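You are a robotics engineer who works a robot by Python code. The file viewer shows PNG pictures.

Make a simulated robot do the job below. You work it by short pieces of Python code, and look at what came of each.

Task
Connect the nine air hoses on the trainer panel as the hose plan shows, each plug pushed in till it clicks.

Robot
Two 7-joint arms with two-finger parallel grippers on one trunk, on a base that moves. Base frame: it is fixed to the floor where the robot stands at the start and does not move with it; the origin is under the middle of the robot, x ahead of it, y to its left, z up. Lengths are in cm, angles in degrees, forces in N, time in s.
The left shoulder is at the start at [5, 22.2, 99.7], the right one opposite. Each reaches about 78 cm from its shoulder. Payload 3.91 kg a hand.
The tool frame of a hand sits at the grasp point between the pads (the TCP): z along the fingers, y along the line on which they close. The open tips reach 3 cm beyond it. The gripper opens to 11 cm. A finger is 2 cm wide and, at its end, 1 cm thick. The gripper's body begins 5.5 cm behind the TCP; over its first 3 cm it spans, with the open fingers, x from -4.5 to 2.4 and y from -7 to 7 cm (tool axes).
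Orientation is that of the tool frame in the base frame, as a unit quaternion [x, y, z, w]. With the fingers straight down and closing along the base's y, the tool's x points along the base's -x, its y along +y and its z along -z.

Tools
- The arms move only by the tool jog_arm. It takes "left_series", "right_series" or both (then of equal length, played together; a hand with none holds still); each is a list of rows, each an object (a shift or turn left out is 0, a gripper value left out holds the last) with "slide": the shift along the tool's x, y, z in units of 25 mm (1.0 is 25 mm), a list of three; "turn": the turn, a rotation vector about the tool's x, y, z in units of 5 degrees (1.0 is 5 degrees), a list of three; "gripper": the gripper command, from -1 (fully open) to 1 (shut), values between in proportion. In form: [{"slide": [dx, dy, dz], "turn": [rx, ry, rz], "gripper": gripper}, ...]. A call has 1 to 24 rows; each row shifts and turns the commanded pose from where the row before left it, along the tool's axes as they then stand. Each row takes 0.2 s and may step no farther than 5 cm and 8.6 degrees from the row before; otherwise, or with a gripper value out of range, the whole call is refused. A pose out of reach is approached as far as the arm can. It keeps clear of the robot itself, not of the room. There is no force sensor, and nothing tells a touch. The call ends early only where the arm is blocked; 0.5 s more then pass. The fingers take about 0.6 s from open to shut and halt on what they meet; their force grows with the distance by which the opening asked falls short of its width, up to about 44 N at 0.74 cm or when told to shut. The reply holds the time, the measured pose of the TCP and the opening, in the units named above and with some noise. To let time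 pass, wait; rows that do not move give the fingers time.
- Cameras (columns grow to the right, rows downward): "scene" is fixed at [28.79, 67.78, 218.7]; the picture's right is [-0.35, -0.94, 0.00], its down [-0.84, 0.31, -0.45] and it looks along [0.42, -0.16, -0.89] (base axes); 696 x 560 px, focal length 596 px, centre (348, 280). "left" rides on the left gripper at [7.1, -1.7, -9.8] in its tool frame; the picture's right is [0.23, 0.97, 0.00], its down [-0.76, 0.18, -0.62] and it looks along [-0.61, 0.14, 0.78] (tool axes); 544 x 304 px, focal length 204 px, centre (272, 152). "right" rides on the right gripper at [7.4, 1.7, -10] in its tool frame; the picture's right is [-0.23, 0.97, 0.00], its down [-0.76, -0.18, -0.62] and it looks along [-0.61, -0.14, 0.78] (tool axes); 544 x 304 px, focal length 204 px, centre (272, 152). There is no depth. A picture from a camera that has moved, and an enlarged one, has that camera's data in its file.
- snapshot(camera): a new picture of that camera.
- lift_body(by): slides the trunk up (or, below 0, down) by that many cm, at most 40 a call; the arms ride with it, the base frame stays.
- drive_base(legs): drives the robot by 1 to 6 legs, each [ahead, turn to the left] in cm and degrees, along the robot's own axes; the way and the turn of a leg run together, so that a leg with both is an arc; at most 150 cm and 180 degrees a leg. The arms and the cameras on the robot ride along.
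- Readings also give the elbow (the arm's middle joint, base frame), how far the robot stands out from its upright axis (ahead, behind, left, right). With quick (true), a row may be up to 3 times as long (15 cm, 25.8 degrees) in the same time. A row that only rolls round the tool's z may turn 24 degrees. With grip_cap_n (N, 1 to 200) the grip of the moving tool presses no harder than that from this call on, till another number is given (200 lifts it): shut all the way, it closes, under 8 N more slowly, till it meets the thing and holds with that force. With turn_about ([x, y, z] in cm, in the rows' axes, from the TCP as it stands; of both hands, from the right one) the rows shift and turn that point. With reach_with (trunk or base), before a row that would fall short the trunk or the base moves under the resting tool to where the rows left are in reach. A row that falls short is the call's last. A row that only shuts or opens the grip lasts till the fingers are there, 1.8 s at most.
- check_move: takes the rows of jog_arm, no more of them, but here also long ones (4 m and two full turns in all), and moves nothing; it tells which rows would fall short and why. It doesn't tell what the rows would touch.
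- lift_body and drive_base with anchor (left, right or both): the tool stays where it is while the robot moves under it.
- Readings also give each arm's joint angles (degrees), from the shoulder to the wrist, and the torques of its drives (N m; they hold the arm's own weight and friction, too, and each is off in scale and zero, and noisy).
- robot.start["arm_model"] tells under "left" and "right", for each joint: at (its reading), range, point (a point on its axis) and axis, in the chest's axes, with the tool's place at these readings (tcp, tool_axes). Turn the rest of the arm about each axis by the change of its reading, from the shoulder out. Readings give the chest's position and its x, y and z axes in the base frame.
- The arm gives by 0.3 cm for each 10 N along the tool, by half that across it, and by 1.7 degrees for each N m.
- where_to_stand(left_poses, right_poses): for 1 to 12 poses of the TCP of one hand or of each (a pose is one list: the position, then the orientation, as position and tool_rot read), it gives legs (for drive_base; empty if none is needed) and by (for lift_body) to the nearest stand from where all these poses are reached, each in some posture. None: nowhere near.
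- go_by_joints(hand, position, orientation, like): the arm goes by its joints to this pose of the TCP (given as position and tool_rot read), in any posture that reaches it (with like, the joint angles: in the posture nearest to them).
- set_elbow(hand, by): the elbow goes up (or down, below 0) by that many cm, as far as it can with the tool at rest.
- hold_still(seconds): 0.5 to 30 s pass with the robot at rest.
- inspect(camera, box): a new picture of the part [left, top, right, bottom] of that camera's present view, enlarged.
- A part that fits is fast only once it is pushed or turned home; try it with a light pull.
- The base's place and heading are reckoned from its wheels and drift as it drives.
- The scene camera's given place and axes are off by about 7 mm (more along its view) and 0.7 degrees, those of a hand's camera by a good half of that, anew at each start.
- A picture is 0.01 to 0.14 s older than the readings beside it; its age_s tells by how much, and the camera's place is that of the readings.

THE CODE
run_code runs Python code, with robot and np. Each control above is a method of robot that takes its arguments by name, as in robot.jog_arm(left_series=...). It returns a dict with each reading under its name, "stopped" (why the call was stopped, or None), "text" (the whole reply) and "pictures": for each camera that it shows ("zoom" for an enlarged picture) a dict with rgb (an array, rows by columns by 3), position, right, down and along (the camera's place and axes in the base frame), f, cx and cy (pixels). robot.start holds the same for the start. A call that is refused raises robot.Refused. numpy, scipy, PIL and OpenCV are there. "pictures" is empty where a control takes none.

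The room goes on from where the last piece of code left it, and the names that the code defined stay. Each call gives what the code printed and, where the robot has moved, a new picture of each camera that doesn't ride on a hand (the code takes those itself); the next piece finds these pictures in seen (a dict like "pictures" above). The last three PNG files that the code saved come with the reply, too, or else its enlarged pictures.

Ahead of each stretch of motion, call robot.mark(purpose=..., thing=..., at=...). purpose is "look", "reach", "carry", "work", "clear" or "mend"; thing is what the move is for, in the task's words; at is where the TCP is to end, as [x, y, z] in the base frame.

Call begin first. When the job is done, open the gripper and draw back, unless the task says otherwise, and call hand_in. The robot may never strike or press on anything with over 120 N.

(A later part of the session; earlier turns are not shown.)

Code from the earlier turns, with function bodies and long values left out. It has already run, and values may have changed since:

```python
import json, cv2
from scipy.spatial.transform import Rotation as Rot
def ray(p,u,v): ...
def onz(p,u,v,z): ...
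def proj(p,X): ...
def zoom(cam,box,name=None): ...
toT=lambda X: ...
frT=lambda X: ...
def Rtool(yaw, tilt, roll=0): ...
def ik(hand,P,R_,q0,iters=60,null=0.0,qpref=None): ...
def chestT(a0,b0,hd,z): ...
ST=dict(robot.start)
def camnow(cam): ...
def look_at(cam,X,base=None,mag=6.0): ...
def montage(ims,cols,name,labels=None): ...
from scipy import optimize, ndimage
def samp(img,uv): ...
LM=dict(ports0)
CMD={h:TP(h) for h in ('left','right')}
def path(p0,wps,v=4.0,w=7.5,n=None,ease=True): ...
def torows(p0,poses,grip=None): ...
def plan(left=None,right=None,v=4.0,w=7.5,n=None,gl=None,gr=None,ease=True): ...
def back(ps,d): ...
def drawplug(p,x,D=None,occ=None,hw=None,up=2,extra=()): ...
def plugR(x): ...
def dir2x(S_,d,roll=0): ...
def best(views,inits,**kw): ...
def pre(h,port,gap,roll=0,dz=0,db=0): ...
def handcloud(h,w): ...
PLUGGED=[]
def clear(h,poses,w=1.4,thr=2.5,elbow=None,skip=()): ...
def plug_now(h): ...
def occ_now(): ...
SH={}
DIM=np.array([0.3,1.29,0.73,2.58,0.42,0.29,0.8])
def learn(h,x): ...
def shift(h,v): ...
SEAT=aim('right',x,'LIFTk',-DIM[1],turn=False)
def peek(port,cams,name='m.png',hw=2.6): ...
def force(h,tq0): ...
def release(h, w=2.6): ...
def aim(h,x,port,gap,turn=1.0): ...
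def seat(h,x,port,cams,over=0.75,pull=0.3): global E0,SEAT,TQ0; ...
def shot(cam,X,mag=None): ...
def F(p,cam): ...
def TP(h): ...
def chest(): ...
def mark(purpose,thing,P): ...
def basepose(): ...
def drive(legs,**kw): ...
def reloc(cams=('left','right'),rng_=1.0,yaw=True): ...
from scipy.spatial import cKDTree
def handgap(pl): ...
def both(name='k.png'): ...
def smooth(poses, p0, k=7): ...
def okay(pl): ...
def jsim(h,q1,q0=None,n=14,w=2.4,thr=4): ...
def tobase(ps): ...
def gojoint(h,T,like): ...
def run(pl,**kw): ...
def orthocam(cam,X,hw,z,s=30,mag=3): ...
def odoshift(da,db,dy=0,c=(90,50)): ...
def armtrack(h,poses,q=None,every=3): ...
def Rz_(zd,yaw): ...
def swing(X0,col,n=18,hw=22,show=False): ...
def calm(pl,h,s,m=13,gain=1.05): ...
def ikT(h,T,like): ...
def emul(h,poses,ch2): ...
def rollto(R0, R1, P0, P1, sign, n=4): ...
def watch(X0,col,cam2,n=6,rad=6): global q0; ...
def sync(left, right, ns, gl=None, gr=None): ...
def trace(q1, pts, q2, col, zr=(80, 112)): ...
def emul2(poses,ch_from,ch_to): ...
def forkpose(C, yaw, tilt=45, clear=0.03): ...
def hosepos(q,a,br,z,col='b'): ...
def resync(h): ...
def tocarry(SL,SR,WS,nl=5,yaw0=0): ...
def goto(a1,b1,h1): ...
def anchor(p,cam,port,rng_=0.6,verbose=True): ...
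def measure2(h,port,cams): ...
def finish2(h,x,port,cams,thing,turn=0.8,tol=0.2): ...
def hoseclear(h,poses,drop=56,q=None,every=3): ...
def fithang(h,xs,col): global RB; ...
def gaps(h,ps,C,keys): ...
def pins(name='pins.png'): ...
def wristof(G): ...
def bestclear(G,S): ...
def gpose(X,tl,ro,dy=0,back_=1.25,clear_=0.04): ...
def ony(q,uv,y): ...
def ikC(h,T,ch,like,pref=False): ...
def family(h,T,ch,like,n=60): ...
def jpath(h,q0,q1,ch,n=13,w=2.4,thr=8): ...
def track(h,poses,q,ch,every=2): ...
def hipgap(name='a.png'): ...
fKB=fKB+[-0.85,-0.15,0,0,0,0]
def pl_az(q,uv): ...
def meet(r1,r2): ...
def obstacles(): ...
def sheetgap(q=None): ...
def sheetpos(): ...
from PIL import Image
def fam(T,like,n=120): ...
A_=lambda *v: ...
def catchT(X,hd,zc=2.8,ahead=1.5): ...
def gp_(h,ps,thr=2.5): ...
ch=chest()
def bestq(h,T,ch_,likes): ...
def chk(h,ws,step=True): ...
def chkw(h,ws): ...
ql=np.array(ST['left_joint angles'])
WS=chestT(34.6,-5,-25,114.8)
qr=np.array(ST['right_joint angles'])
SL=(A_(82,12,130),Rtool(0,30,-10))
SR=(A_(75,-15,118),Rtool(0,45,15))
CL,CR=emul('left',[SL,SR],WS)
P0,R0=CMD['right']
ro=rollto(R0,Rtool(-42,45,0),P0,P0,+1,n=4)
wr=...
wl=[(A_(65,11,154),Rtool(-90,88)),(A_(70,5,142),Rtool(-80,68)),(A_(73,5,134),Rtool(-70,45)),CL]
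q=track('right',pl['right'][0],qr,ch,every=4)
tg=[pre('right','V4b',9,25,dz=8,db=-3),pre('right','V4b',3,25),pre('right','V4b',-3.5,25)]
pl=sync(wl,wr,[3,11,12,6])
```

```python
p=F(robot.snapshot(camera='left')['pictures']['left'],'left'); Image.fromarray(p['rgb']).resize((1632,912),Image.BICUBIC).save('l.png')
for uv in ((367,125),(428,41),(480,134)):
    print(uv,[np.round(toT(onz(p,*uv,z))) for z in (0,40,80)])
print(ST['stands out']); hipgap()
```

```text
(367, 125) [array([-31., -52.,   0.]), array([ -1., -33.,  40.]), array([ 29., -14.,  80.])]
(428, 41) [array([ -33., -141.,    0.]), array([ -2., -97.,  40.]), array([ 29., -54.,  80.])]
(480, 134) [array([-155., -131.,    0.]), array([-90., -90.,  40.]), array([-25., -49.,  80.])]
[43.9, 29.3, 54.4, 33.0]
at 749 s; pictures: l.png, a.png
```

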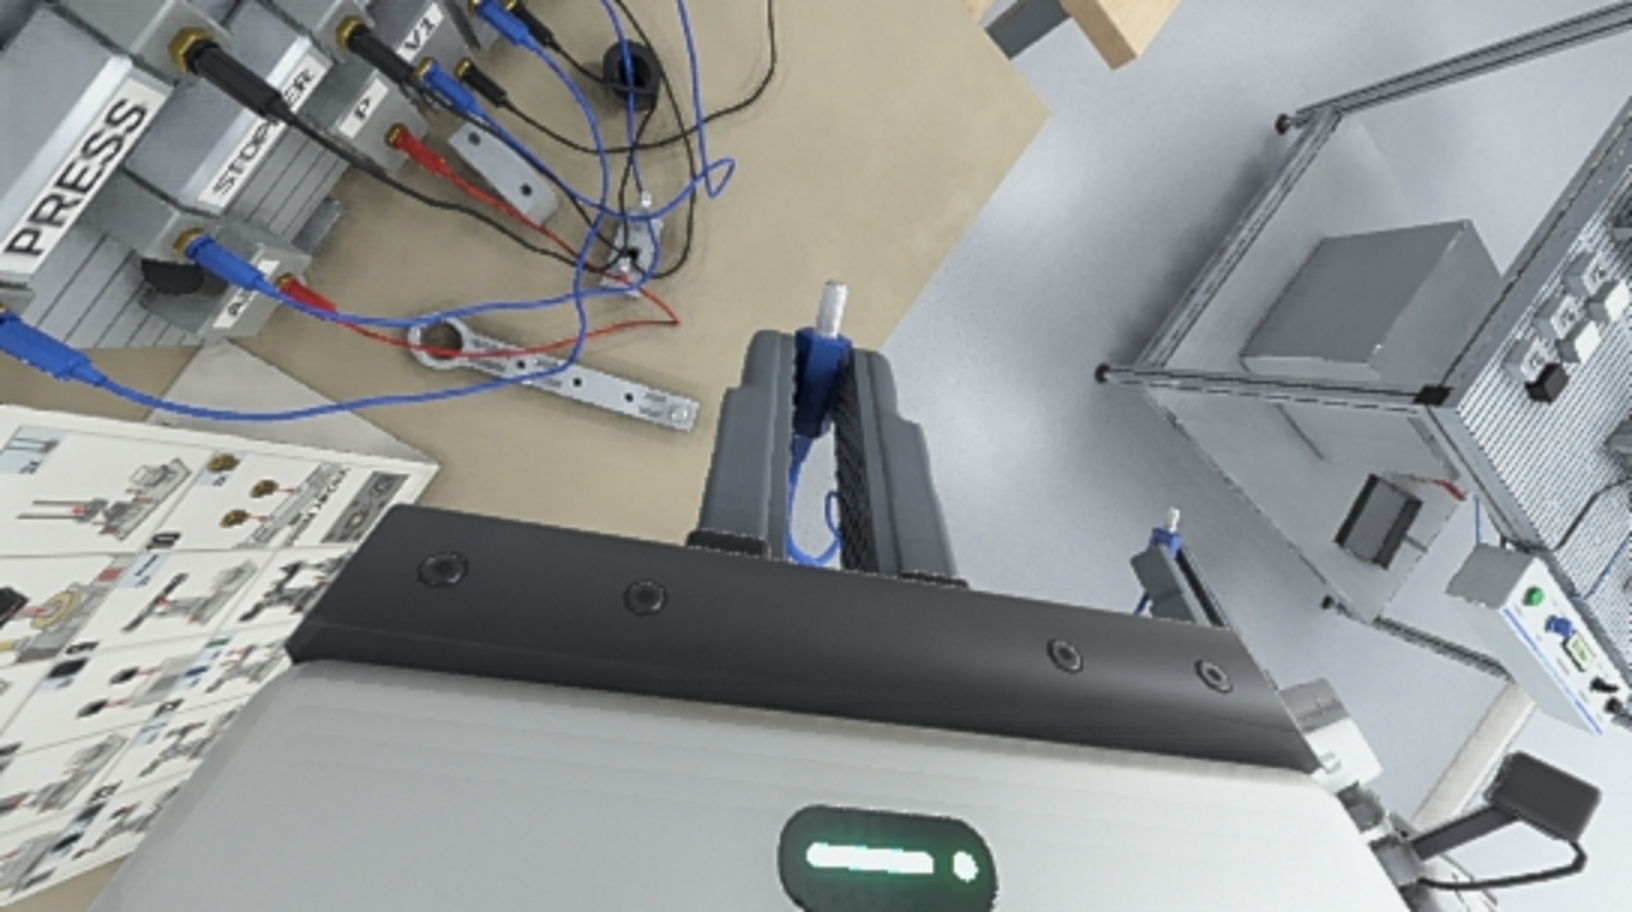

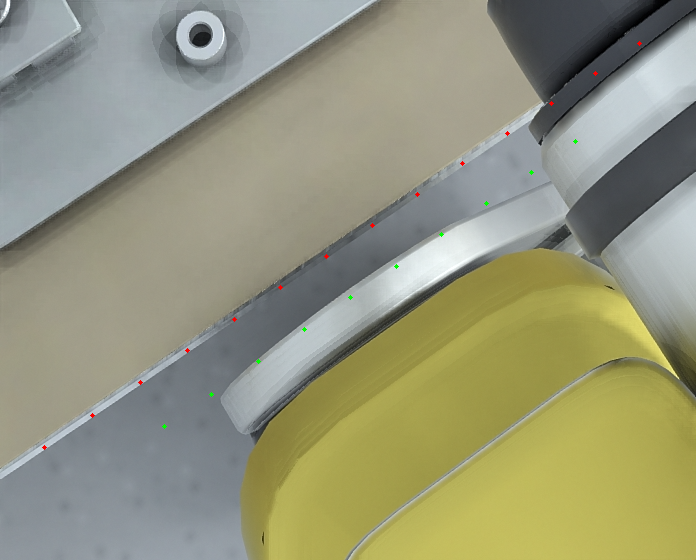

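```python
b0,Rb=basepose(); hd=np.degrees(np.arctan2(Rb[1,0],Rb[0,0])); print(hd)
legs=[[20,round(float(-92.5-hd),1)],[35.6,0],[0,67.5]]
mark('carry','blue hose (PUSHER to V4)',SR[0]); r=drive(legs); print(r['text'][:200] if r['stopped'] else '')
print(CMD['left'][0],CMD['right'][0],chest()[0]); both('k.png')
```

```text
-89.73720576488348
base [34.63 -5.34] -25.0 out [44.0, 29.3, 54.5, 33.1]

[ 81.97  11.78 130.01] [ 75.1  -15.54 118.01] [ 34.71  -5.24 114.73]
at 756 s; pictures: scene, k.png
```

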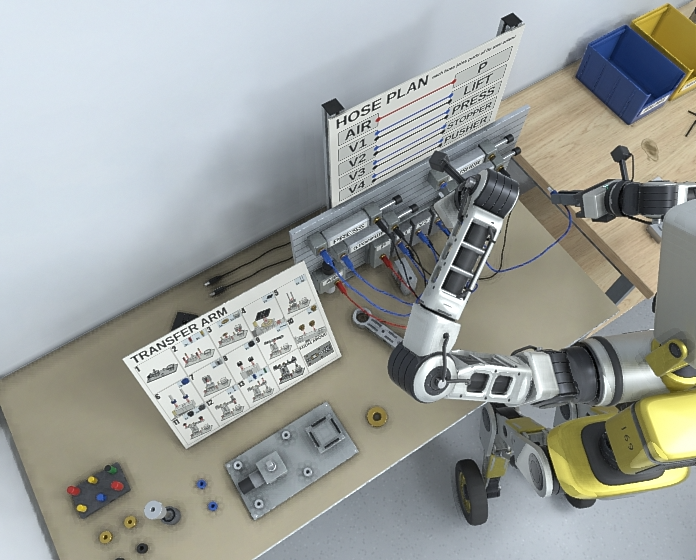

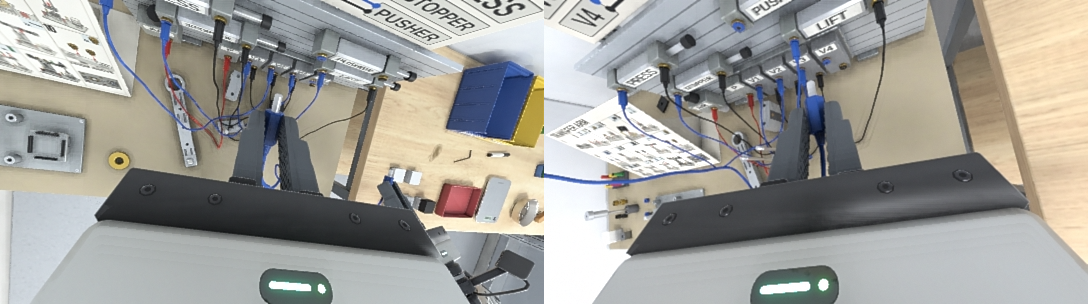

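```python
reloc(rng_=1.6); reloc(rng_=0.6)
print(CMD['left'][0],CMD['right'][0],chest()[0])
ims=[]
for cam in ('right','left'):
    q=shot(cam,A_(90,-8,90),2.5); im=q['rgb'].copy()
    for k in ('V4b','V4k','PUSHb','PUSHk','LIFTb','LIFTk'): cv2.circle(im,tuple(np.int32(proj(q,frT(LM[k])))),2,(0,255,0),-1)
    ims.append(cv2.resize(im,None,fx=1.8,fy=1.8,interpolation=cv2.INTER_CUBIC)); globals()['q_'+cam]=q
Image.fromarray(np.vstack(ims)).save('k.png')
```

```text
reloc [('r', 'V4b'), ('r', 'V4k'), ('r', 'PUSHb')] [ 0.64 -0.28] 0.24 [-0.   -0.   -0.    0.   -0.   -0.02] rms 0.13
reloc [('l', 'PUSHb'), ('l', 'PUSHk'), ('r', 'V4b'), ('r', 'V4k'), ('r', 'PUSHb')] [0.02 0.13] 0.14 [ 0.01  0.14  0.04 -0.01 -0.13 -0.03] rms 0.49
[ 82.59  11.53 130.01] [ 75.9  -15.84 118.01] [ 35.44  -5.79 114.73]
at 756 s; pictures: k.png
```

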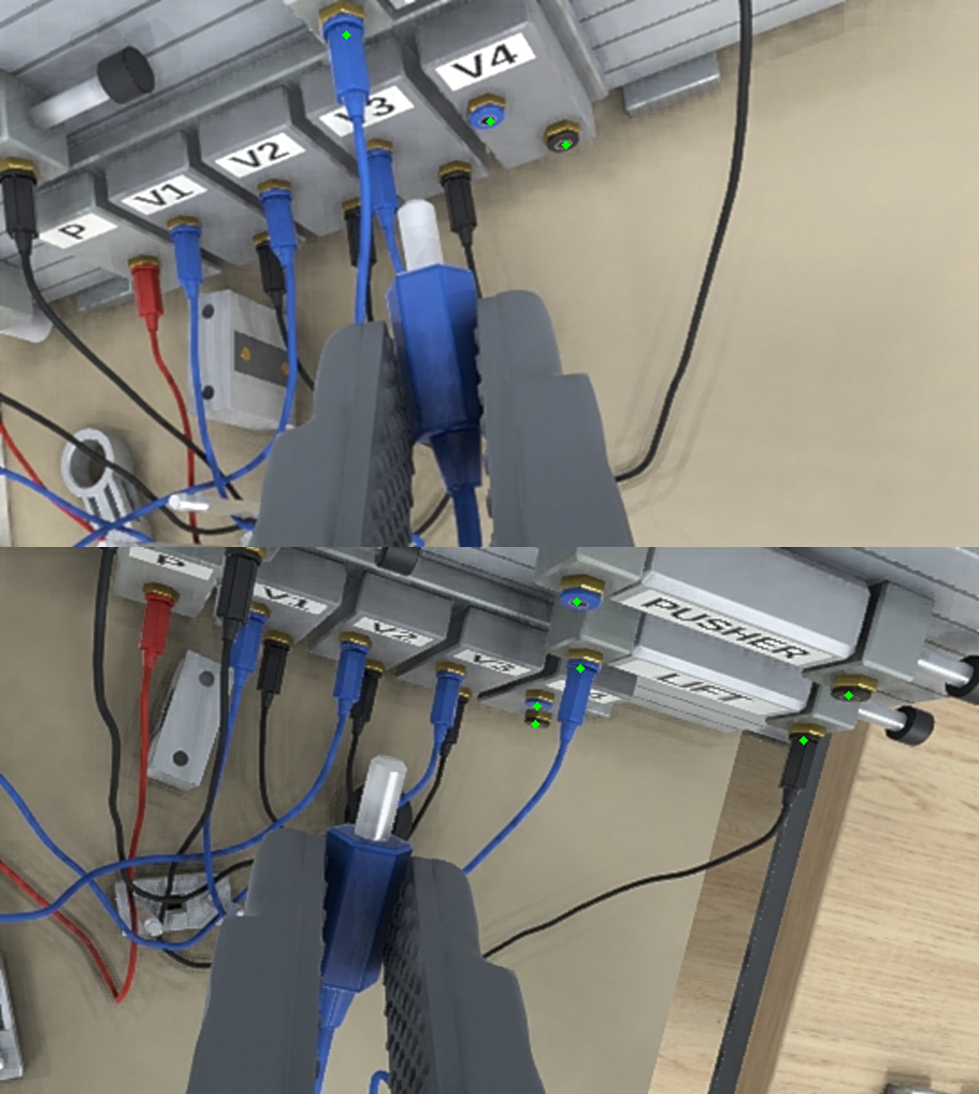

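```python
ptsL=np.array([(566,735),(556,762),(540,792),(520,818),(497,843),(470,868)],float); ptsL[:,1]-=547; ptsL/=1.8
curveR=np.array([(353,100),(357,130),(363,170),(366,210),(366,250),(364,290),(361,322)],float)/1.8
cr=np.vstack([np.linspace(curveR[i],curveR[i+1],12) for i in range(len(curveR)-1)])
HB=[]
for uv in ptsL:
    best_=min((np.min(np.linalg.norm(cr-proj(q_right,onz(q_left,*uv,z)),axis=1)),z) for z in np.arange(82,101,0.1)); X=toT(onz(q_left,*uv,best_[1])); HB.append(X); print(np.round(X,1),round(best_[0],1))
HB=np.array(HB); Hd=np.vstack([np.linspace(HB[i],HB[i+1],6) for i in range(len(HB)-1)])
for ro in (10,20,25,30,35):
    out=[]
    for gap in (-1.29,2,5):
        ps=pre('right','V4b',gap,ro); C=handcloud('right',1.4); out.append({k:round(float(cKDTree(v@ps[1].T+ps[0]).query(Hd)[0].min()),1) for k,v in C.items()})
    print(ro,out,gp_('right',pre('right','V4b',-1.29,ro),3))
```

```text
[93.9 -6.7 99.7] 0.8
[92.6 -6.6 99.5] 0.6
[91.  -6.3 99. ] 0.8
[89.6 -5.8 98.4] 1.0
[88.1 -5.1 97.8] 0.5
[86.6 -4.3 97. ] 4.0
10 [{'finger': 2.4, 'body': 0.1, 'cam': 6.8, 'wrist': 4.4}, {'finger': 2.9, 'body': 0.2, 'cam': 7.5, 'wrist': 6.4}, {'finger': 3.7, 'body': 2.2, 'cam': 8.5, 'wrist': 8.6}] {'finger-panel': 1.6, 'finger-ports': 0.7, 'finger-plugV3b': 2.7, 'body-plugLIFTb': 2.7}
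20 [{'finger': 3.3, 'body': 0.1, 'cam': 8.4, 'wrist': 5.6}, {'finger': 3.8, 'body': 1.4, 'cam': 9.1, 'wrist': 7.6}, {'finger': 4.3, 'body': 3.2, 'cam': 9.9, 'wrist': 9.6}] {'finger-panel': 1.6, 'finger-ports': 0.7, 'finger-plugV3b': 2.6, 'body-plugLIFTb': 2.5}
25 [{'finger': 3.8, 'body': 0.7, 'cam': 9.2, 'wrist': 6.3}, {'finger': 4.2, 'body': 2.0, 'cam': 9.9, 'wrist': 8.2}, {'finger': 4.6, 'body': 3.8, 'cam': 10.7, 'wrist': 10.1}] {'finger-panel': 1.6, 'finger-ports': 0.6, 'finger-plugV3b': 2.6, 'body-plugLIFTb': 2.5}
30 [{'finger': 4.4, 'body': 1.4, 'cam': 10.0, 'wrist': 6.9}, {'finger': 4.6, 'body': 2.6, 'cam': 10.7, 'wrist': 8.8}, {'finger': 4.9, 'body': 4.3, 'cam': 11.5, 'wrist': 10.6}] {'finger-panel': 1.6, 'finger-ports': 0.6, 'finger-plugV3b': 2.6, 'body-plugLIFTb': 2.7, 'cam-plugLIFTk': 2.1}
35 [{'finger': 4.9, 'body': 1.9, 'cam': 10.9, 'wrist': 7.6}, {'finger': 4.9, 'body': 3.2, 'cam': 11.6, 'wrist': 9.4}, {'finger': 5.2, 'body': 4.9, 'cam': 12.2, 'wrist': 11.2}] {'finger-panel': 1.6, 'finger-ports': 0.6, 'finger-plugV3b': 2.7, 'cam-plugLIFTk': 1.1}
at 756 s; pictures: none, as the robot has not moved
```

```python
RV=(A_(80,-14,113),Rtool(12,55,15))
wl=[pre('left','PUSHb',7,-15,dz=6,db=2),pre('left','PUSHb',2.0,-15)]
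pl=plan(left=wl,right=[RV],v=3.0); print(len(pl['left'][0]),okay(pl)); clear('left',pl['left'][0],1.4,4); clear('right',pl['right'][0],1.4,4); handgap(pl)
```

```text
10 True
left clear: {'finger-ports': (3.52, 9)}
right clear: {}
hand gap [20.3, 18.4, 16.6, 15.0, 13.5, 12.3, 11.3, 10.4, 9.5, 9.2]
at 756 s; pictures: scene
```

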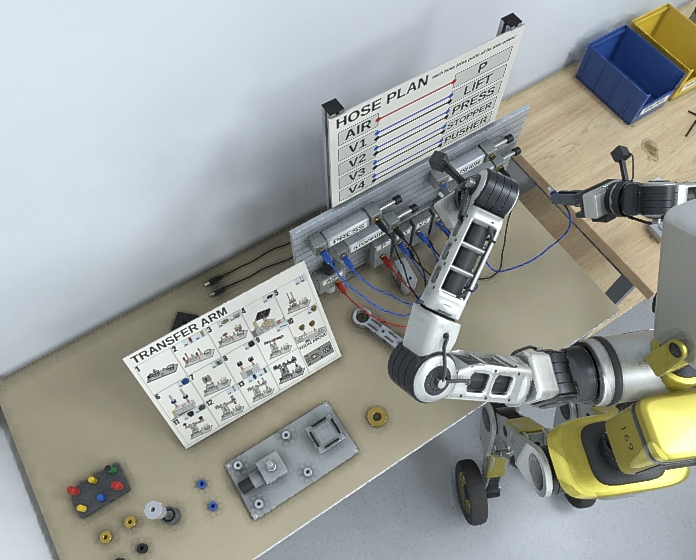

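```python
mark('carry','blue plug into PUSHER',wl[-1][0]); r=run(pl)
x,views=measure2('left','PUSHb',('left','right','scene')); both('k.png')
```

```text
left err [-0.14 -0.04  0.07] [-0.05  0.1   0.11] open 1.32 q [ -34.  131.   38.  100.  117.  -61. -119.] elb [ 70.  24. 131.]
right err [-0.   -0.04 -0.05] [-0.23 -0.31 -0.04] open 1.36 q [  86.   14.  -69.  111. -129.   72.   67.] elb [ 50. -46. 113.]
  left ring -1 0.419 shift [ 0.01 -0.59  0.22]
  dropped left
  right ring 70 0.381 shift [-0.01  0.   -0.01]
  scene ring 1 0.46 shift [ 0.06  0.54 -0.27]
  dropped scene
best [ 93.54  -1.77 107.66   0.11  -0.1   30.  ] d [ 1.  0. -0.] scores [np.float64(2.9), np.float64(2.9)]
tip-port [-2.46 -0.01  0.26] in tool [1.01 0.03 2.89] [0.97 0.   0.26]
best [ 93.55  -1.77 107.66   0.11  -0.1   40.  ] d [ 1.  0. -0.] scores [np.float64(5.3), np.float64(4.7), np.float64(3.6)]
tip-port [-2.46 -0.01  0.27] in tool [1.01 0.03 2.89] [0.97 0.   0.26]
at 759 s; pictures: scene, m.png, k.png
```

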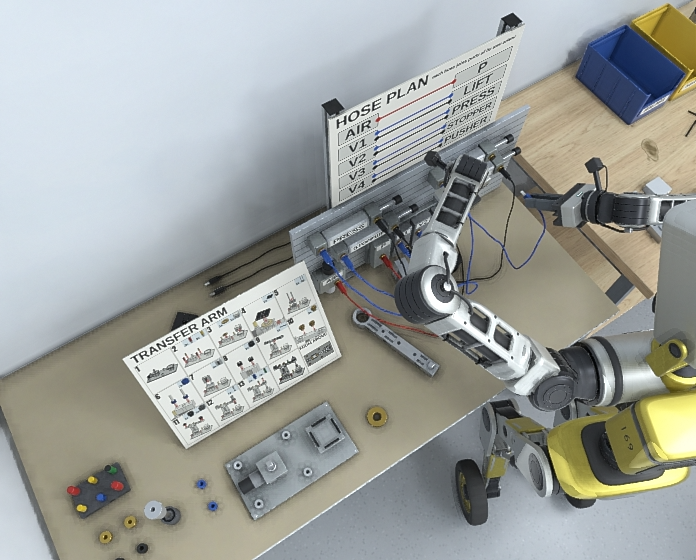

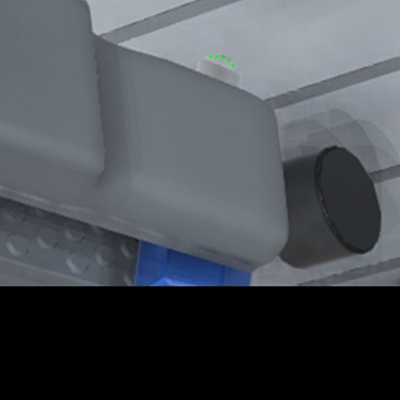

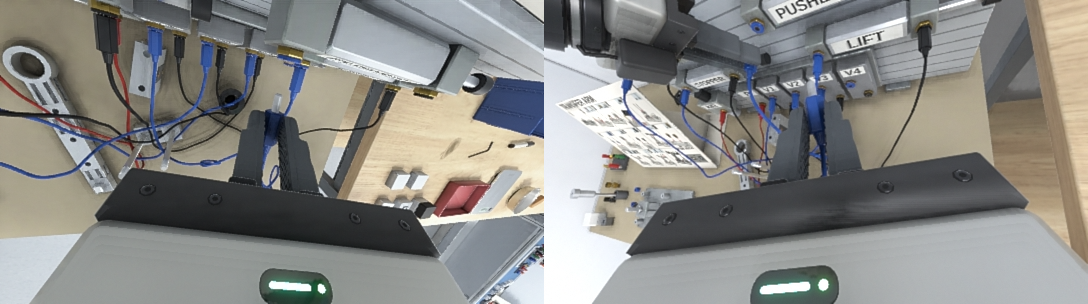

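```python
def portdraw(q,port,im,up=1,rs=((0,0.385),(0,0.75),(0.3,0.75)),col=(255,0,0)):
    th=np.linspace(0,2*np.pi,40)
    for da,r_ in rs:
        for t in th: cv2.circle(im,tuple(np.int32(np.round(proj(q,frT(LM[port]+[da,r_*np.cos(t),r_*np.sin(t)]))*up-0.5))),1,col,-1)
    return im
RB=np.eye(3); occ=occ_now(); S_,d=plug_now('left'); ql_=shot('left',(S_+LM['PUSHb'])/2+[0.6,0,0],4)
P,R_=TP('left')
x=best([(ql_,occ)],[dir2x(S_+[0,db,0],d,r_) for r_ in (0,20,40) for db in (0,0.15,-0.15)],rs=(12,8,5,3,2,2),prior=lambda x:[(R_.T@plugR(x)[:,0])[1]/0.02])
print('in tool',R_.T@(x[:3]-P),R_.T@plugR(x)[:,0],'tip-port',x[:3]+plugR(x)[:,0]*DIM[1]-LM['PUSHb'])
im=portdraw(ql_,'PUSHb',cv2.resize(ql_['rgb'],None,fx=2,fy=2,interpolation=cv2.INTER_CUBIC),2)
qr_=shot('right',(S_+LM['PUSHb'])/2,4); im2=portdraw(qr_,'PUSHb',cv2.resize(qr_['rgb'],None,fx=2,fy=2,interpolation=cv2.INTER_CUBIC),2)
Image.fromarray(np.vstack([im,im2])).save('k.png'); montage([drawplug(ql_,x,None,occ),drawplug(qr_,x,None,None)],2,'m.png')
```

```text
best [ 93.76  -1.76 107.45   0.1    1.56  45.32] d [1.   0.   0.03] scores [np.float64(18.6), np.float64(18.5), np.float64(18.4), np.float64(18.4), np.float64(18.3), np.float64(18.1), np.float64(18.0), np.float64(18.0), np.float64(18.0)]
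in tool [ 1.17 -0.03  3.14] [0.97 0.01 0.23] tip-port [-2.24 -0.01  0.09]
at 759 s; pictures: k.png, m.png
```

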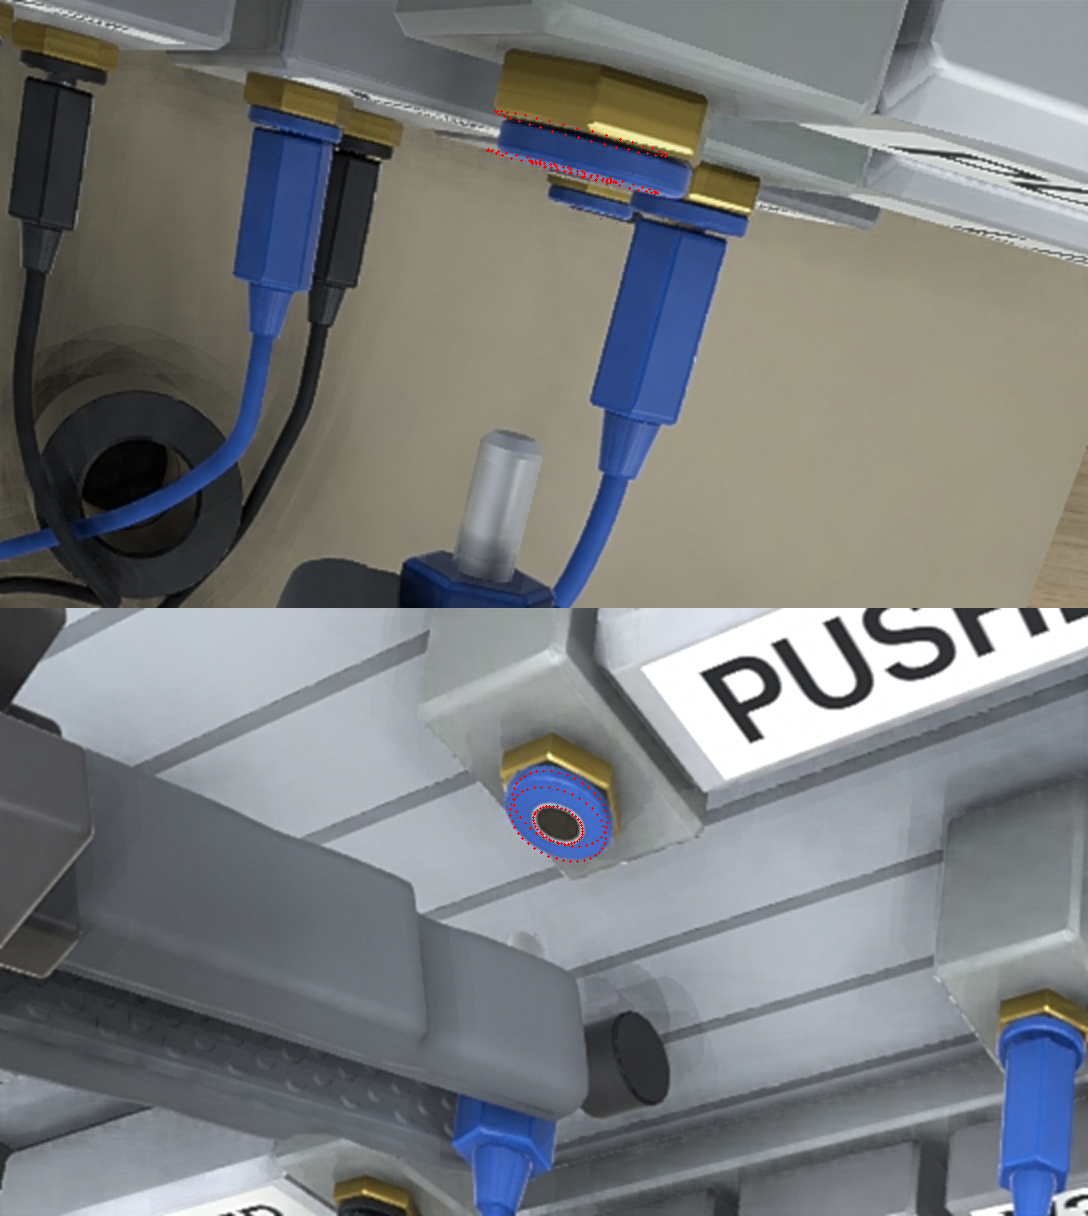

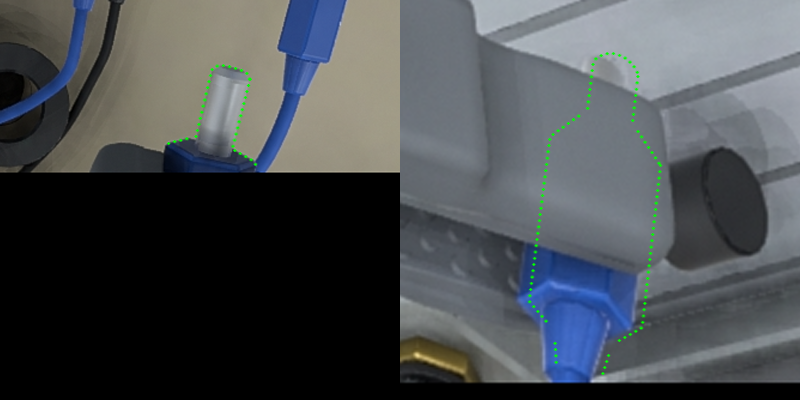

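```python
def anchor_top(q,port):
    im=q['rgb'].astype(float); br=ndimage.gaussian_filter((im[...,0]-im[...,2])/(im.sum(2)+30),0.6); bs=np.arange(-1.6,1.6,0.01); mids=[]
    for da in (0.5,0.6,0.7):
        v=samp(br,proj(q,frT(LM[port]+np.stack([np.full_like(bs,da),bs,0*bs],1))))>0.14; lab,n=ndimage.label(v); k=lab[len(bs)//2]
        if k: i=np.where(lab==k)[0]; mids.append(((bs[i[0]]+bs[i[-1]])/2,bs[i[-1]]-bs[i[0]]))
    print('  top',np.round(mids,2).tolist()); db=np.median([m[0] for m in mids]); q=dict(q); q['position']=q['position']-frT([0,db,0])+frT([0,0,0]); return q,db
def measure_top(port,name='m.png'):
    global RB
    RB=np.eye(3); occ=occ_now(); S_,d=plug_now('left'); q1,db=anchor_top(shot('left',S_+[0.6,0,0],3),port); SH['left']=frT([0,-db,0])-frT([0,0,0])
    base=camnow('right'); fb=F(base,'right'); o,dd=ray(base,*proj(fb,frT(S_+[0.3,0,0]))); p=look_at('right',o+dd*20,base,4); q2,ok=anchor(p,'right',port); SH['right']=q2['position']-F(p,'right')['position']
    views=[(q1,occ)]+([(q2,occ)] if ok else []); P,R_=TP('left')
    x=best(views,[dir2x(S_+[0,-db,dz],d,r_) for r_ in (0,20,40) for dz in (0,0.2,-0.2)],rs=(10,6,4,3,2,2),prior=lambda x:(plugR(x)[:,0]-d)/0.025)
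    print('tip-port',x[:3]+plugR(x)[:,0]*DIM[1]-LM[port],'in tool',R_.T@(x[:3]-P),R_.T@plugR(x)[:,0])
    montage([drawplug(q,x,None,occ if i==0 else None,extra=[LM[port]]) for i,(q,_) in enumerate(views)],len(views),name); return x
x=measure_top('PUSHb')
```

```text
top [[-0.12, 1.9], [-0.11, 1.92], [-0.1, 1.96]]
  right ring 70 0.383 shift [-0.01  0.   -0.01]
best [ 93.77  -1.65 107.44   0.06   0.82  45.88] d [1.   0.   0.01] scores [np.float64(20.5), np.float64(20.3), np.float64(20.2), np.float64(20.2), np.float64(19.9), np.float64(19.9), np.float64(19.8), np.float64(19.6), np.float64(19.6)]
tip-port [-2.24  0.1   0.06] in tool [ 1.18 -0.14  3.13] [0.97 0.01 0.24]
at 759 s; pictures: m.png
```

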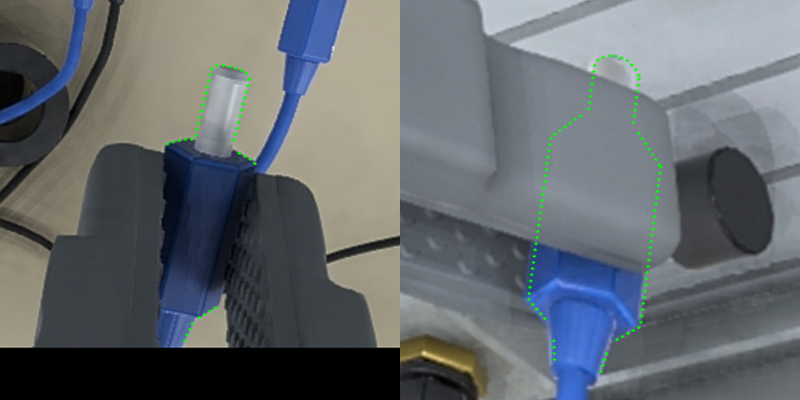

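```python
t1=aim('left',x,'PUSHb',0.35,0); mark('work','blue plug into PUSHER',t1[0]+[1.64,0,0]); learn('left',x)
run(plan(left=[t1],n=4)); x=measure_top('PUSHb'); print(gp_('left',aim('left',x,'PUSHb',-DIM[1],0),2))
print(chkw('left',[shift('left',[2.6,0,0]),shift('left',[0,0,0])]))
```

```text
left err [-0.2   0.01  0.06] [0.06 0.09 0.13] open 1.32 q [ -37.  132.   39.   95.  118.  -61. -122.] elb [ 70.  23. 130.]
  top [[-0.17, 1.9], [-0.17, 1.9], [-0.0, 0.01]]
  right ring 56 0.381 shift [-0.01  0.   -0.02]
best [ 95.6   -1.72 107.25   0.3    0.35  46.36] d [1.   0.01 0.01] scores [np.float64(30.2), np.float64(19.8), np.float64(19.5), np.float64(17.2), np.float64(16.6), np.float64(14.9), np.float64(14.7), np.float64(14.6), np.float64(12.8)]
tip-port [-0.4   0.04 -0.14] in tool [ 1.15 -0.15  3.24] [ 0.97 -0.    0.25]
{'finger-panel': 1.0, 'finger-ports': 0.2, 'cam-plan': 0.6}
ok
at 761 s; pictures: scene, m.png
```

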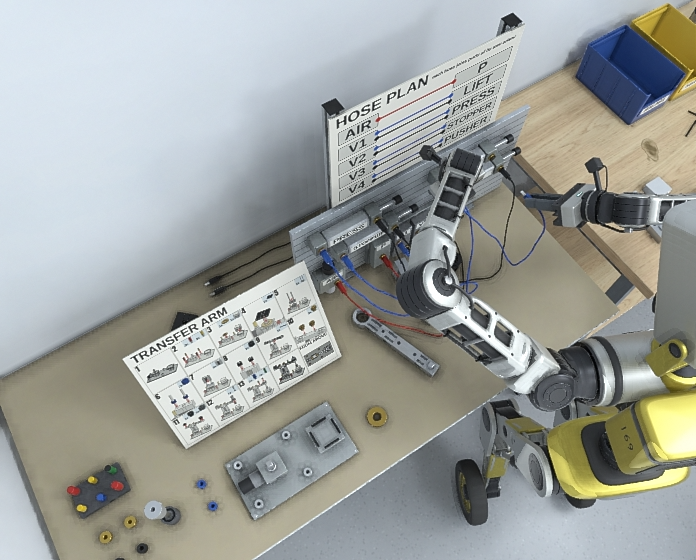

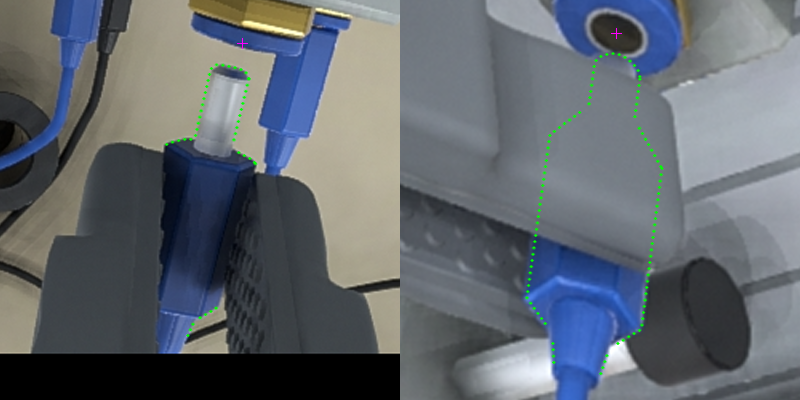

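```python
def seat2(h,x,port,cams,over=0.5,pull=0.3,pitch=0.8):
    global SEAT,TQ0,E0
    TQ0=np.array(ST[h+'_joint torques']); E0=TP(h)[0]-CMD[h][0]; Rp=Rot.from_euler('y',-pitch,degrees=True).as_matrix()
    def am(gap):
        P,R_=aim(h,x,port,gap,turn=0); c=LM[port]-[gap,0,0]; return (c+Rp@(P-c),Rp@R_)
    t1=am(0.1); SEAT=am(-DIM[1])
    r=run(plan(**{h:[t1,(SEAT[0]+[over,0,0],SEAT[1])]},n=7,ease=False)); lag=(TP(h)[0]-(SEAT[0]+[over,0,0])-E0); f=force(h,TQ0); print('push lag',lag,'F',f)
    i1=peek(port,cams,None)
    if lag[0]<-(over+0.45) or r['bad']:
        print('NOT IN'); montage(i1,len(cams),'m.png'); return False
    run(plan(**{h:[(SEAT[0]+[-pull,0,0],SEAT[1])]},n=3,ease=False)); lag=(TP(h)[0]-CMD[h][0]-E0); f=force(h,TQ0); print('pull lag',lag,'F',f)
    i2=peek(port,cams,None); montage(i1+i2,2*len(cams),'m.png',['push']*len(cams)+['pull']*len(cams))
    return f[0]<-3
x_=x.copy(); x_[2]+=0.04
ok=seat2('left',x_,'PUSHb',('left','right'),over=0.5,pull=0.35); print(ok)
```

```text
left err [-0.59 -0.    0.13] [ 0.24  1.08 -0.23] open 1.32 q [ -40.  134.   40.   90.  120.  -62. -126.] elb [ 72.  22. 130.]
push lag [-0.4  -0.01  0.07] F [12.16 -0.04  0.17]
left err [0.21 0.01 0.1 ] [ 0.16  0.28 -0.  ] open 1.32 q [ -39.  133.   40.   91.  118.  -61. -125.] elb [ 71.  23. 131.]
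pull lag [0.4  0.   0.04] F [-2.95  2.48  2.04]
False
at 763 s; pictures: scene, m.png
```

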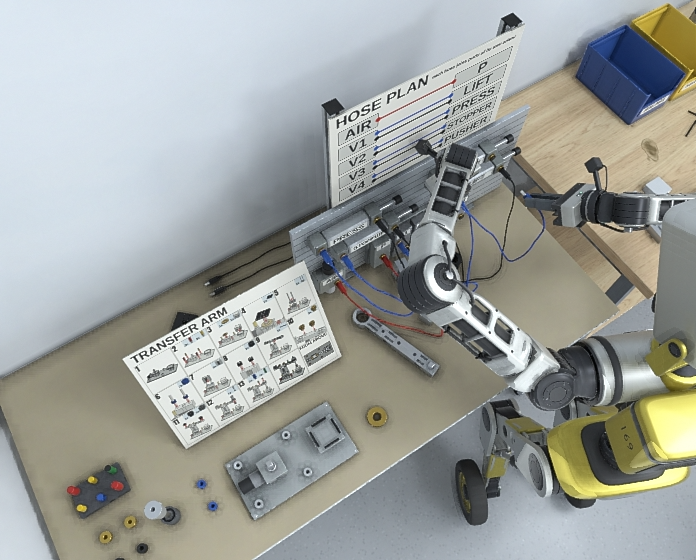

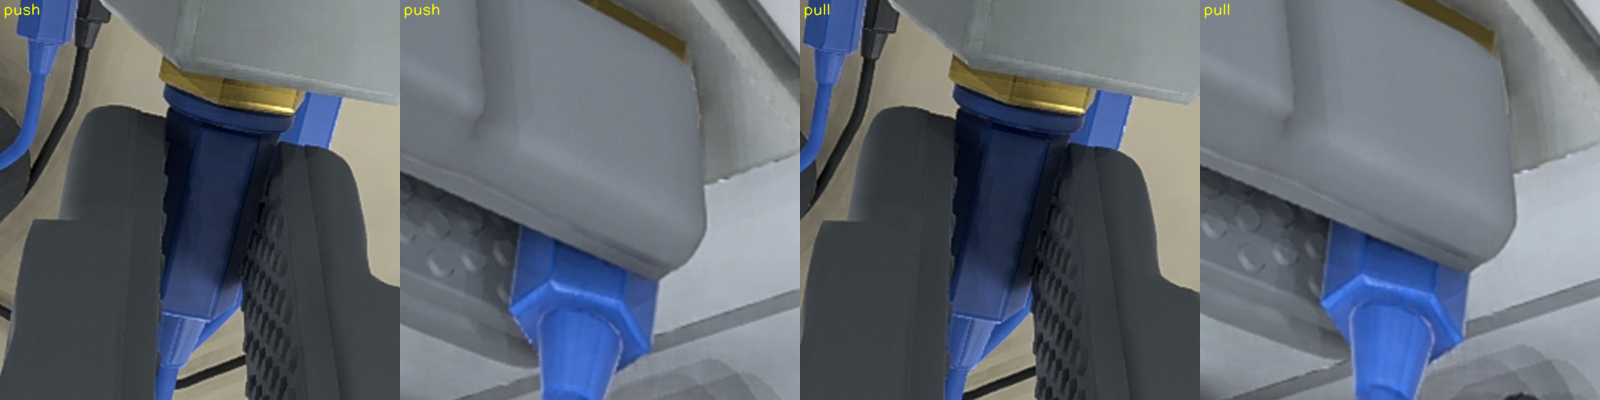

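```python
run(plan(left=[(SEAT[0]+[-0.7,0,0],SEAT[1])],n=2,ease=False)); print('pull lag',TP('left')[0]-CMD['left'][0]-E0,'F',force('left',TQ0)); peek('PUSHb',('left','right'),'m.png');
```

```text
left err [ 0.4  -0.04 -0.09] [-0.13 -0.38  0.17] open 1.32 q [ -38.  133.   40.   92.  118.  -61. -124.] elb [ 71.  23. 131.]
pull lag [ 0.6  -0.05 -0.15] F [-8.69  2.65  2.05]
at 764 s; pictures: scene, m.png
```

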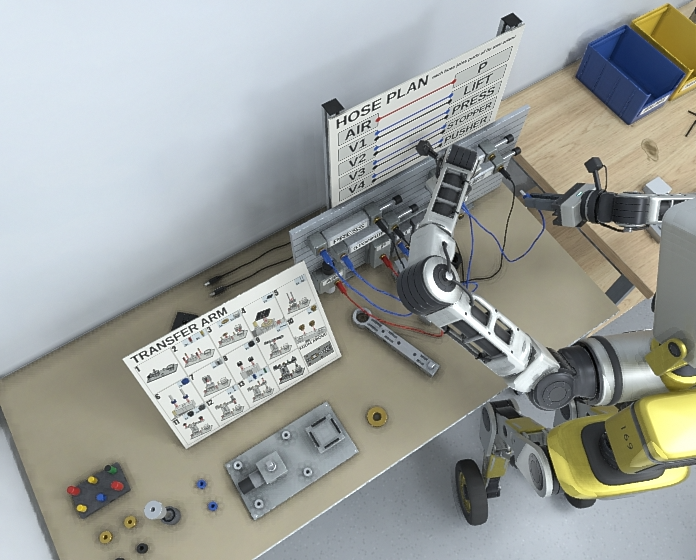

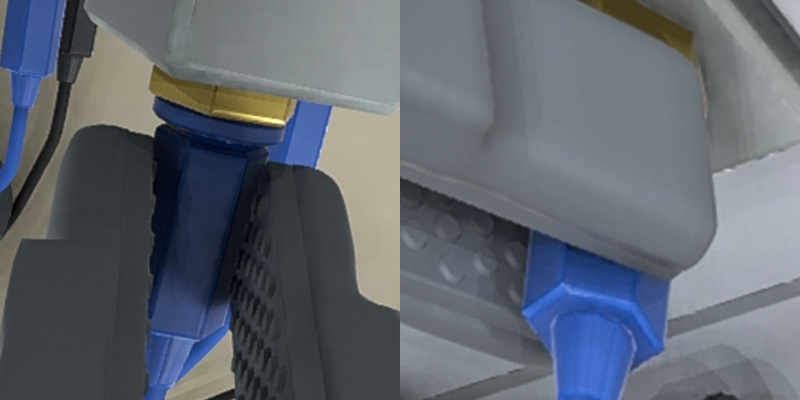

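```python
LV=(A_(85,6,119),Rtool(0,28,-15))
mark('clear','blue plug in PUSHER',LV[0]); release('left'); PLUGGED.append('PUSHb')
wl=[shift('left',[-1.6,0.9,3.6]),LV]
wr=[CMD['right'],pre('right','V4b',7,25,dz=7,db=-3),pre('right','V4b',1.4,25)]
wl=[shift('left',[-1.6,0.9,3.6]),(A_(88,4,117),Rtool(0,24,-15)),LV]; wr[0]=shift('right',[0.5,0,-2])
pl=sync(wl,wr,[3,5,6]); print(okay(pl)); clear('left',pl['left'][0],2.6,2); clear('right',pl['right'][0],1.4,3); handgap(pl); print(ST['left_opening'])
```

```text
left err [-0.02 -0.01  0.11] [0.24 0.07 0.16] open 2.63 q [ -39.  133.   40.   91.  118.  -61. -125.] elb [ 71.  23. 130.]
rows 15 max [(np.float64(1.6), np.float64(1.6)), (np.float64(2.6), np.float64(3.2))]
True
left clear: {'finger-panel': (1.21, 0), 'finger-ports': (0.39, 0), 'finger-plugPUSHb': (0.41, 0), 'cam-plan': (1.09, 0)}
right clear: {}
hand gap [11.8, 12.2, 13.0, 13.4, 13.4, 14.1, 14.6, 14.8, 15.3, 15.6, 16.1, 16.6, 17.1, 17.8, 18.3]
2.63
at 765 s; pictures: scene
```

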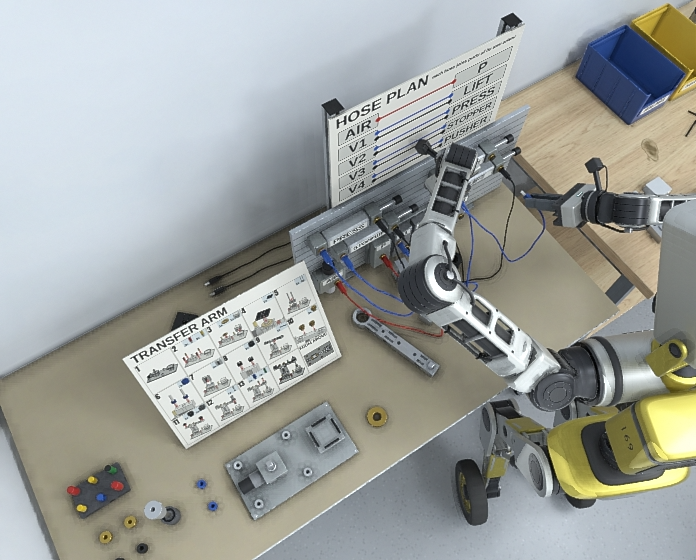

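```python
mark('carry','blue plug into V4',wr[-1][0]); r=run(pl)
x,views=measure2('right','V4b',('right','left')); both('k.png')
```

```text
left err [-0.13 -0.04  0.01] [ 0.17 -0.15  0.06] open 2.63 q [  -5.  115.   35.  118.  107.  -77. -110.] elb [ 64.  33. 129.]
right err [-0.17 -0.08 -0.06] [-0.09 -0.14 -0.14] open 1.36 q [  66.   -3.  -80.   73. -144.   49.   70.] elb [ 52. -37. 103.]
  right ring 70 0.386 shift [ 0.05 -0.02  0.02]
  left ring 23 0.377 shift [-0.03  0.1  -0.06]
best [94.33 -9.13 90.29  0.64 -0.55 20.06] d [ 1.    0.01 -0.01] scores [np.float64(22.5), np.float64(19.5)]
tip-port [-1.67  0.14  0.15] in tool [ 1.16 -0.17  3.77] [ 0.69 -0.01  0.73]
best [94.41 -9.05 90.16 -0.3   0.83 22.13] d [ 1.   -0.01  0.01] scores [np.float64(29.3), np.float64(29.0), np.float64(26.0)]
tip-port [-1.59  0.2   0.05] in tool [ 1.1  -0.19  3.94] [ 0.71 -0.    0.71]
at 768 s; pictures: scene, m.png, k.png
```

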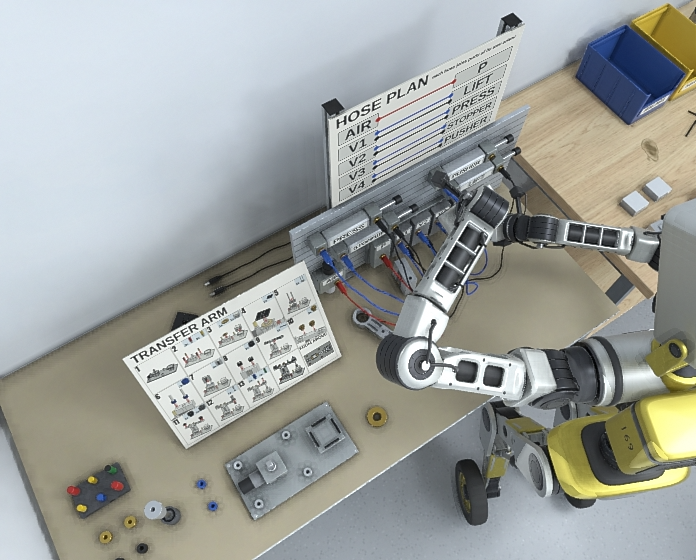

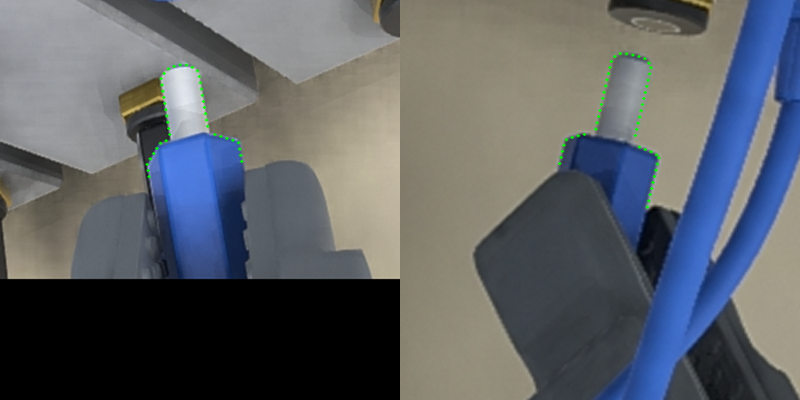

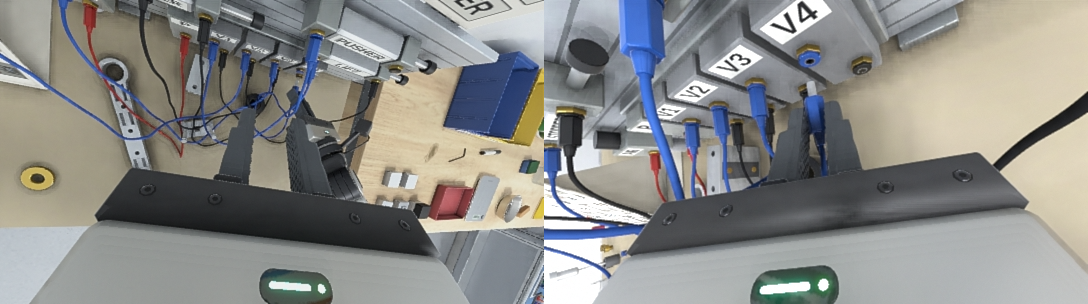

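```python
x,ok=finish2('right',x,'V4b',('right','left'),'blue plug into V4',turn=0.5)
```

```text
right err [ 0.07 -0.02  0.02] [-0.09 -0.14 -0.14] open 1.36 q [  67.   -5.  -80.   69. -141.   47.   67.] elb [ 53. -36. 103.]
  right ring 56 0.373 shift [-0.12  0.1  -0.02]
  left ring 22 0.378 shift [-0.03  0.1  -0.06]
best [95.79 -9.31 90.09 -0.54  1.18 26.71] d [ 1.   -0.01  0.02] scores [np.float64(32.7), np.float64(31.1)]
tip-port [-0.21 -0.06 -0.01] in tool [ 1.01 -0.04  3.9 ] [ 0.71 -0.    0.7 ]
best [95.79 -9.31 90.1  -0.61  1.07 19.26] d [ 1.   -0.01  0.02] scores [np.float64(33.1), np.float64(32.0), np.float64(31.1)]
tip-port [-0.21 -0.06 -0.01] in tool [ 1.01 -0.04  3.89] [0.71 0.   0.7 ]
right err [-0.78 -0.05 -0.04] [-0.3   0.63  0.04] open 1.36 q [  68.   -8.  -79.   61. -137.   45.   62.] elb [ 54. -35. 104.]
push lag [-0.85 -0.03 -0.06] F [13.83  2.29  0.52]
right err [ 0.34 -0.   -0.07] [-0.08 -0.19  0.1 ] open 1.36 q [  68.   -7.  -79.   64. -139.   45.   64.] elb [ 53. -36. 104.]
pull lag [ 0.27  0.02 -0.09] F [-8.69 -3.49  2.55]
latched True
at 772 s; pictures: scene, m0.png, m.png
```

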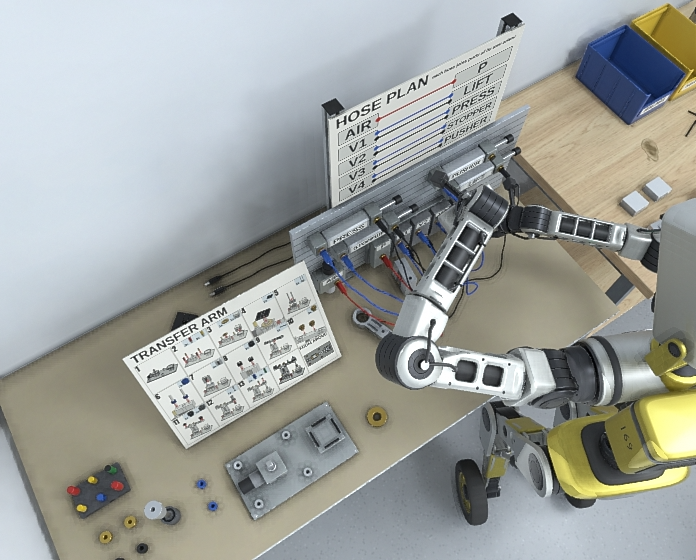

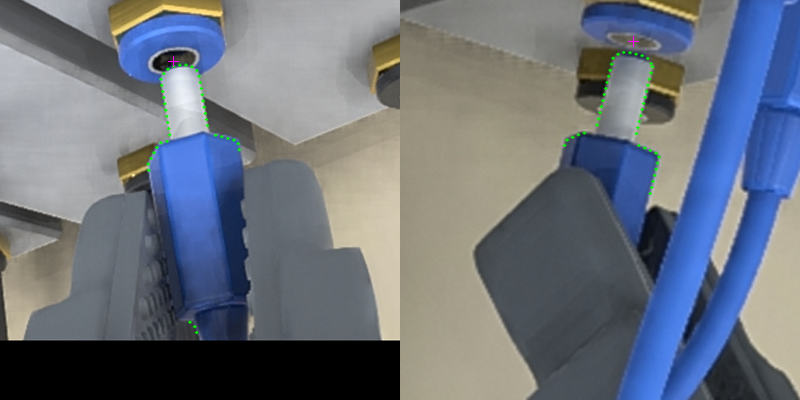

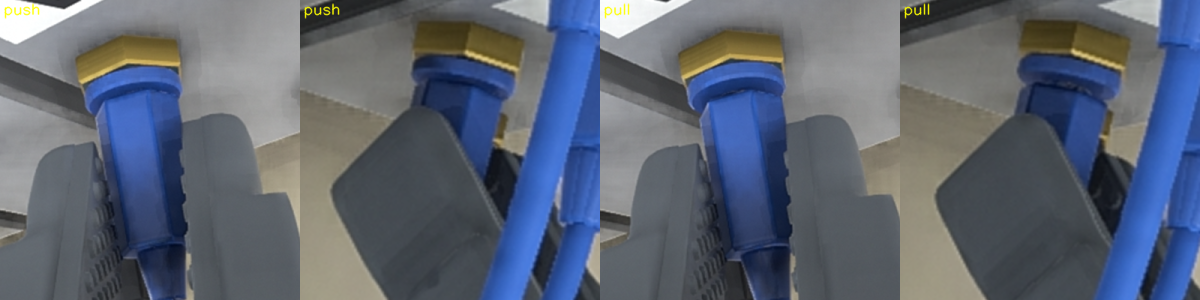

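```python
ch=chest(); PICK=chestT(36.7,50.4,-90,114.8)
RSp=back(catchT(A_(63.3,11.1,103.3),-38),11); RSp=(RSp[0]+[-1.5,0,-2],RSp[1])
TR=emul('right',[(A_(45,9.5,116),Rtool(-60,45,0))],PICK)[0]; print('right travel',TR[0])
mark('clear','blue plug in V4',TR[0]); release('right'); PLUGGED.append('V4b'); print(ST['right_opening'])
print('KB' in globals() and KB, fKB)
for n in ('T0','T1','T2','GP','G'):
    if n in globals(): print(n,globals()[n])
```

```text
right travel [ 76.26 -15.32 116.03]
right err [-0.27 -0.12 -0.08] [-0.08 -0.19  0.1 ] open 2.6 q [  68.   -7.  -79.   64. -139.   45.   64.] elb [ 54. -36. 104.]
2.6
False [115.56  53.38  80.6   87.48   0.    30.02]
T0 (array([ 81.59,  19.42, 117.86]), array([[ 0.67,  0.08,  0.74],
       [ 0.05, -1.  ,  0.06],
       [ 0.74, -0.  , -0.67]]))
T1 (array([ 79.,  22., 127.]), array([[ 0.7 , -0.34,  0.63],
       [-0.23, -0.94, -0.25],
       [ 0.68,  0.03, -0.73]]))
G (array([111.15,  50.56,  83.33]), array([[-0.28,  0.96, -0.01],
       [ 0.92,  0.27,  0.27],
       [ 0.26,  0.07, -0.96]]))
at 774 s; pictures: scene
```

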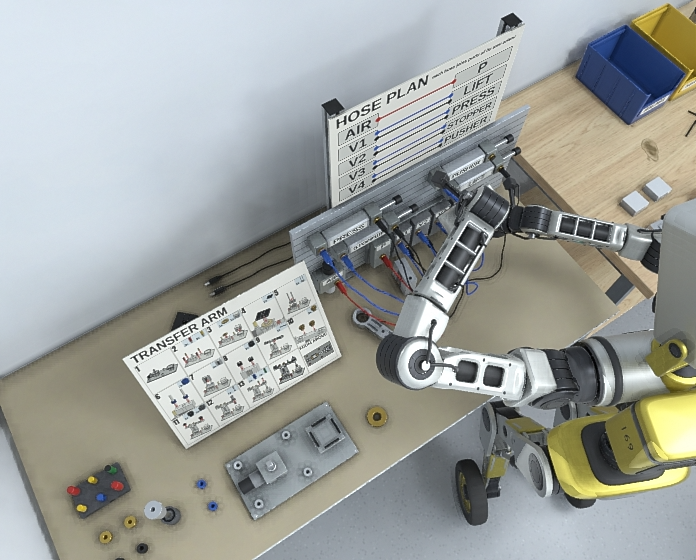

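```python
wr=[shift('right',[-2.6,-1.2,3.0]),(A_(85,-15,103),Rtool(0,45,22)),(TR[0],Rtool(5,45,10))]
pl=plan(right=wr,v=3.5); print(len(pl['right'][0])); clear('right',pl['right'][0],2.6,2)
if okay(pl): run(pl)
both('k.png'); pins()
```

```text
10
right clear: {'finger-ports': (1.89, 0), 'finger-plugV4b': (0.77, 0)}
right err [-0.22  0.25  0.05] [-0.2   0.15 -0.02] open 2.6 q [  94.   12.  -65.  111. -116.   88.   70.] elb [ 50. -45. 118.]
at 776 s; pictures: scene, k.png, pins.png
```

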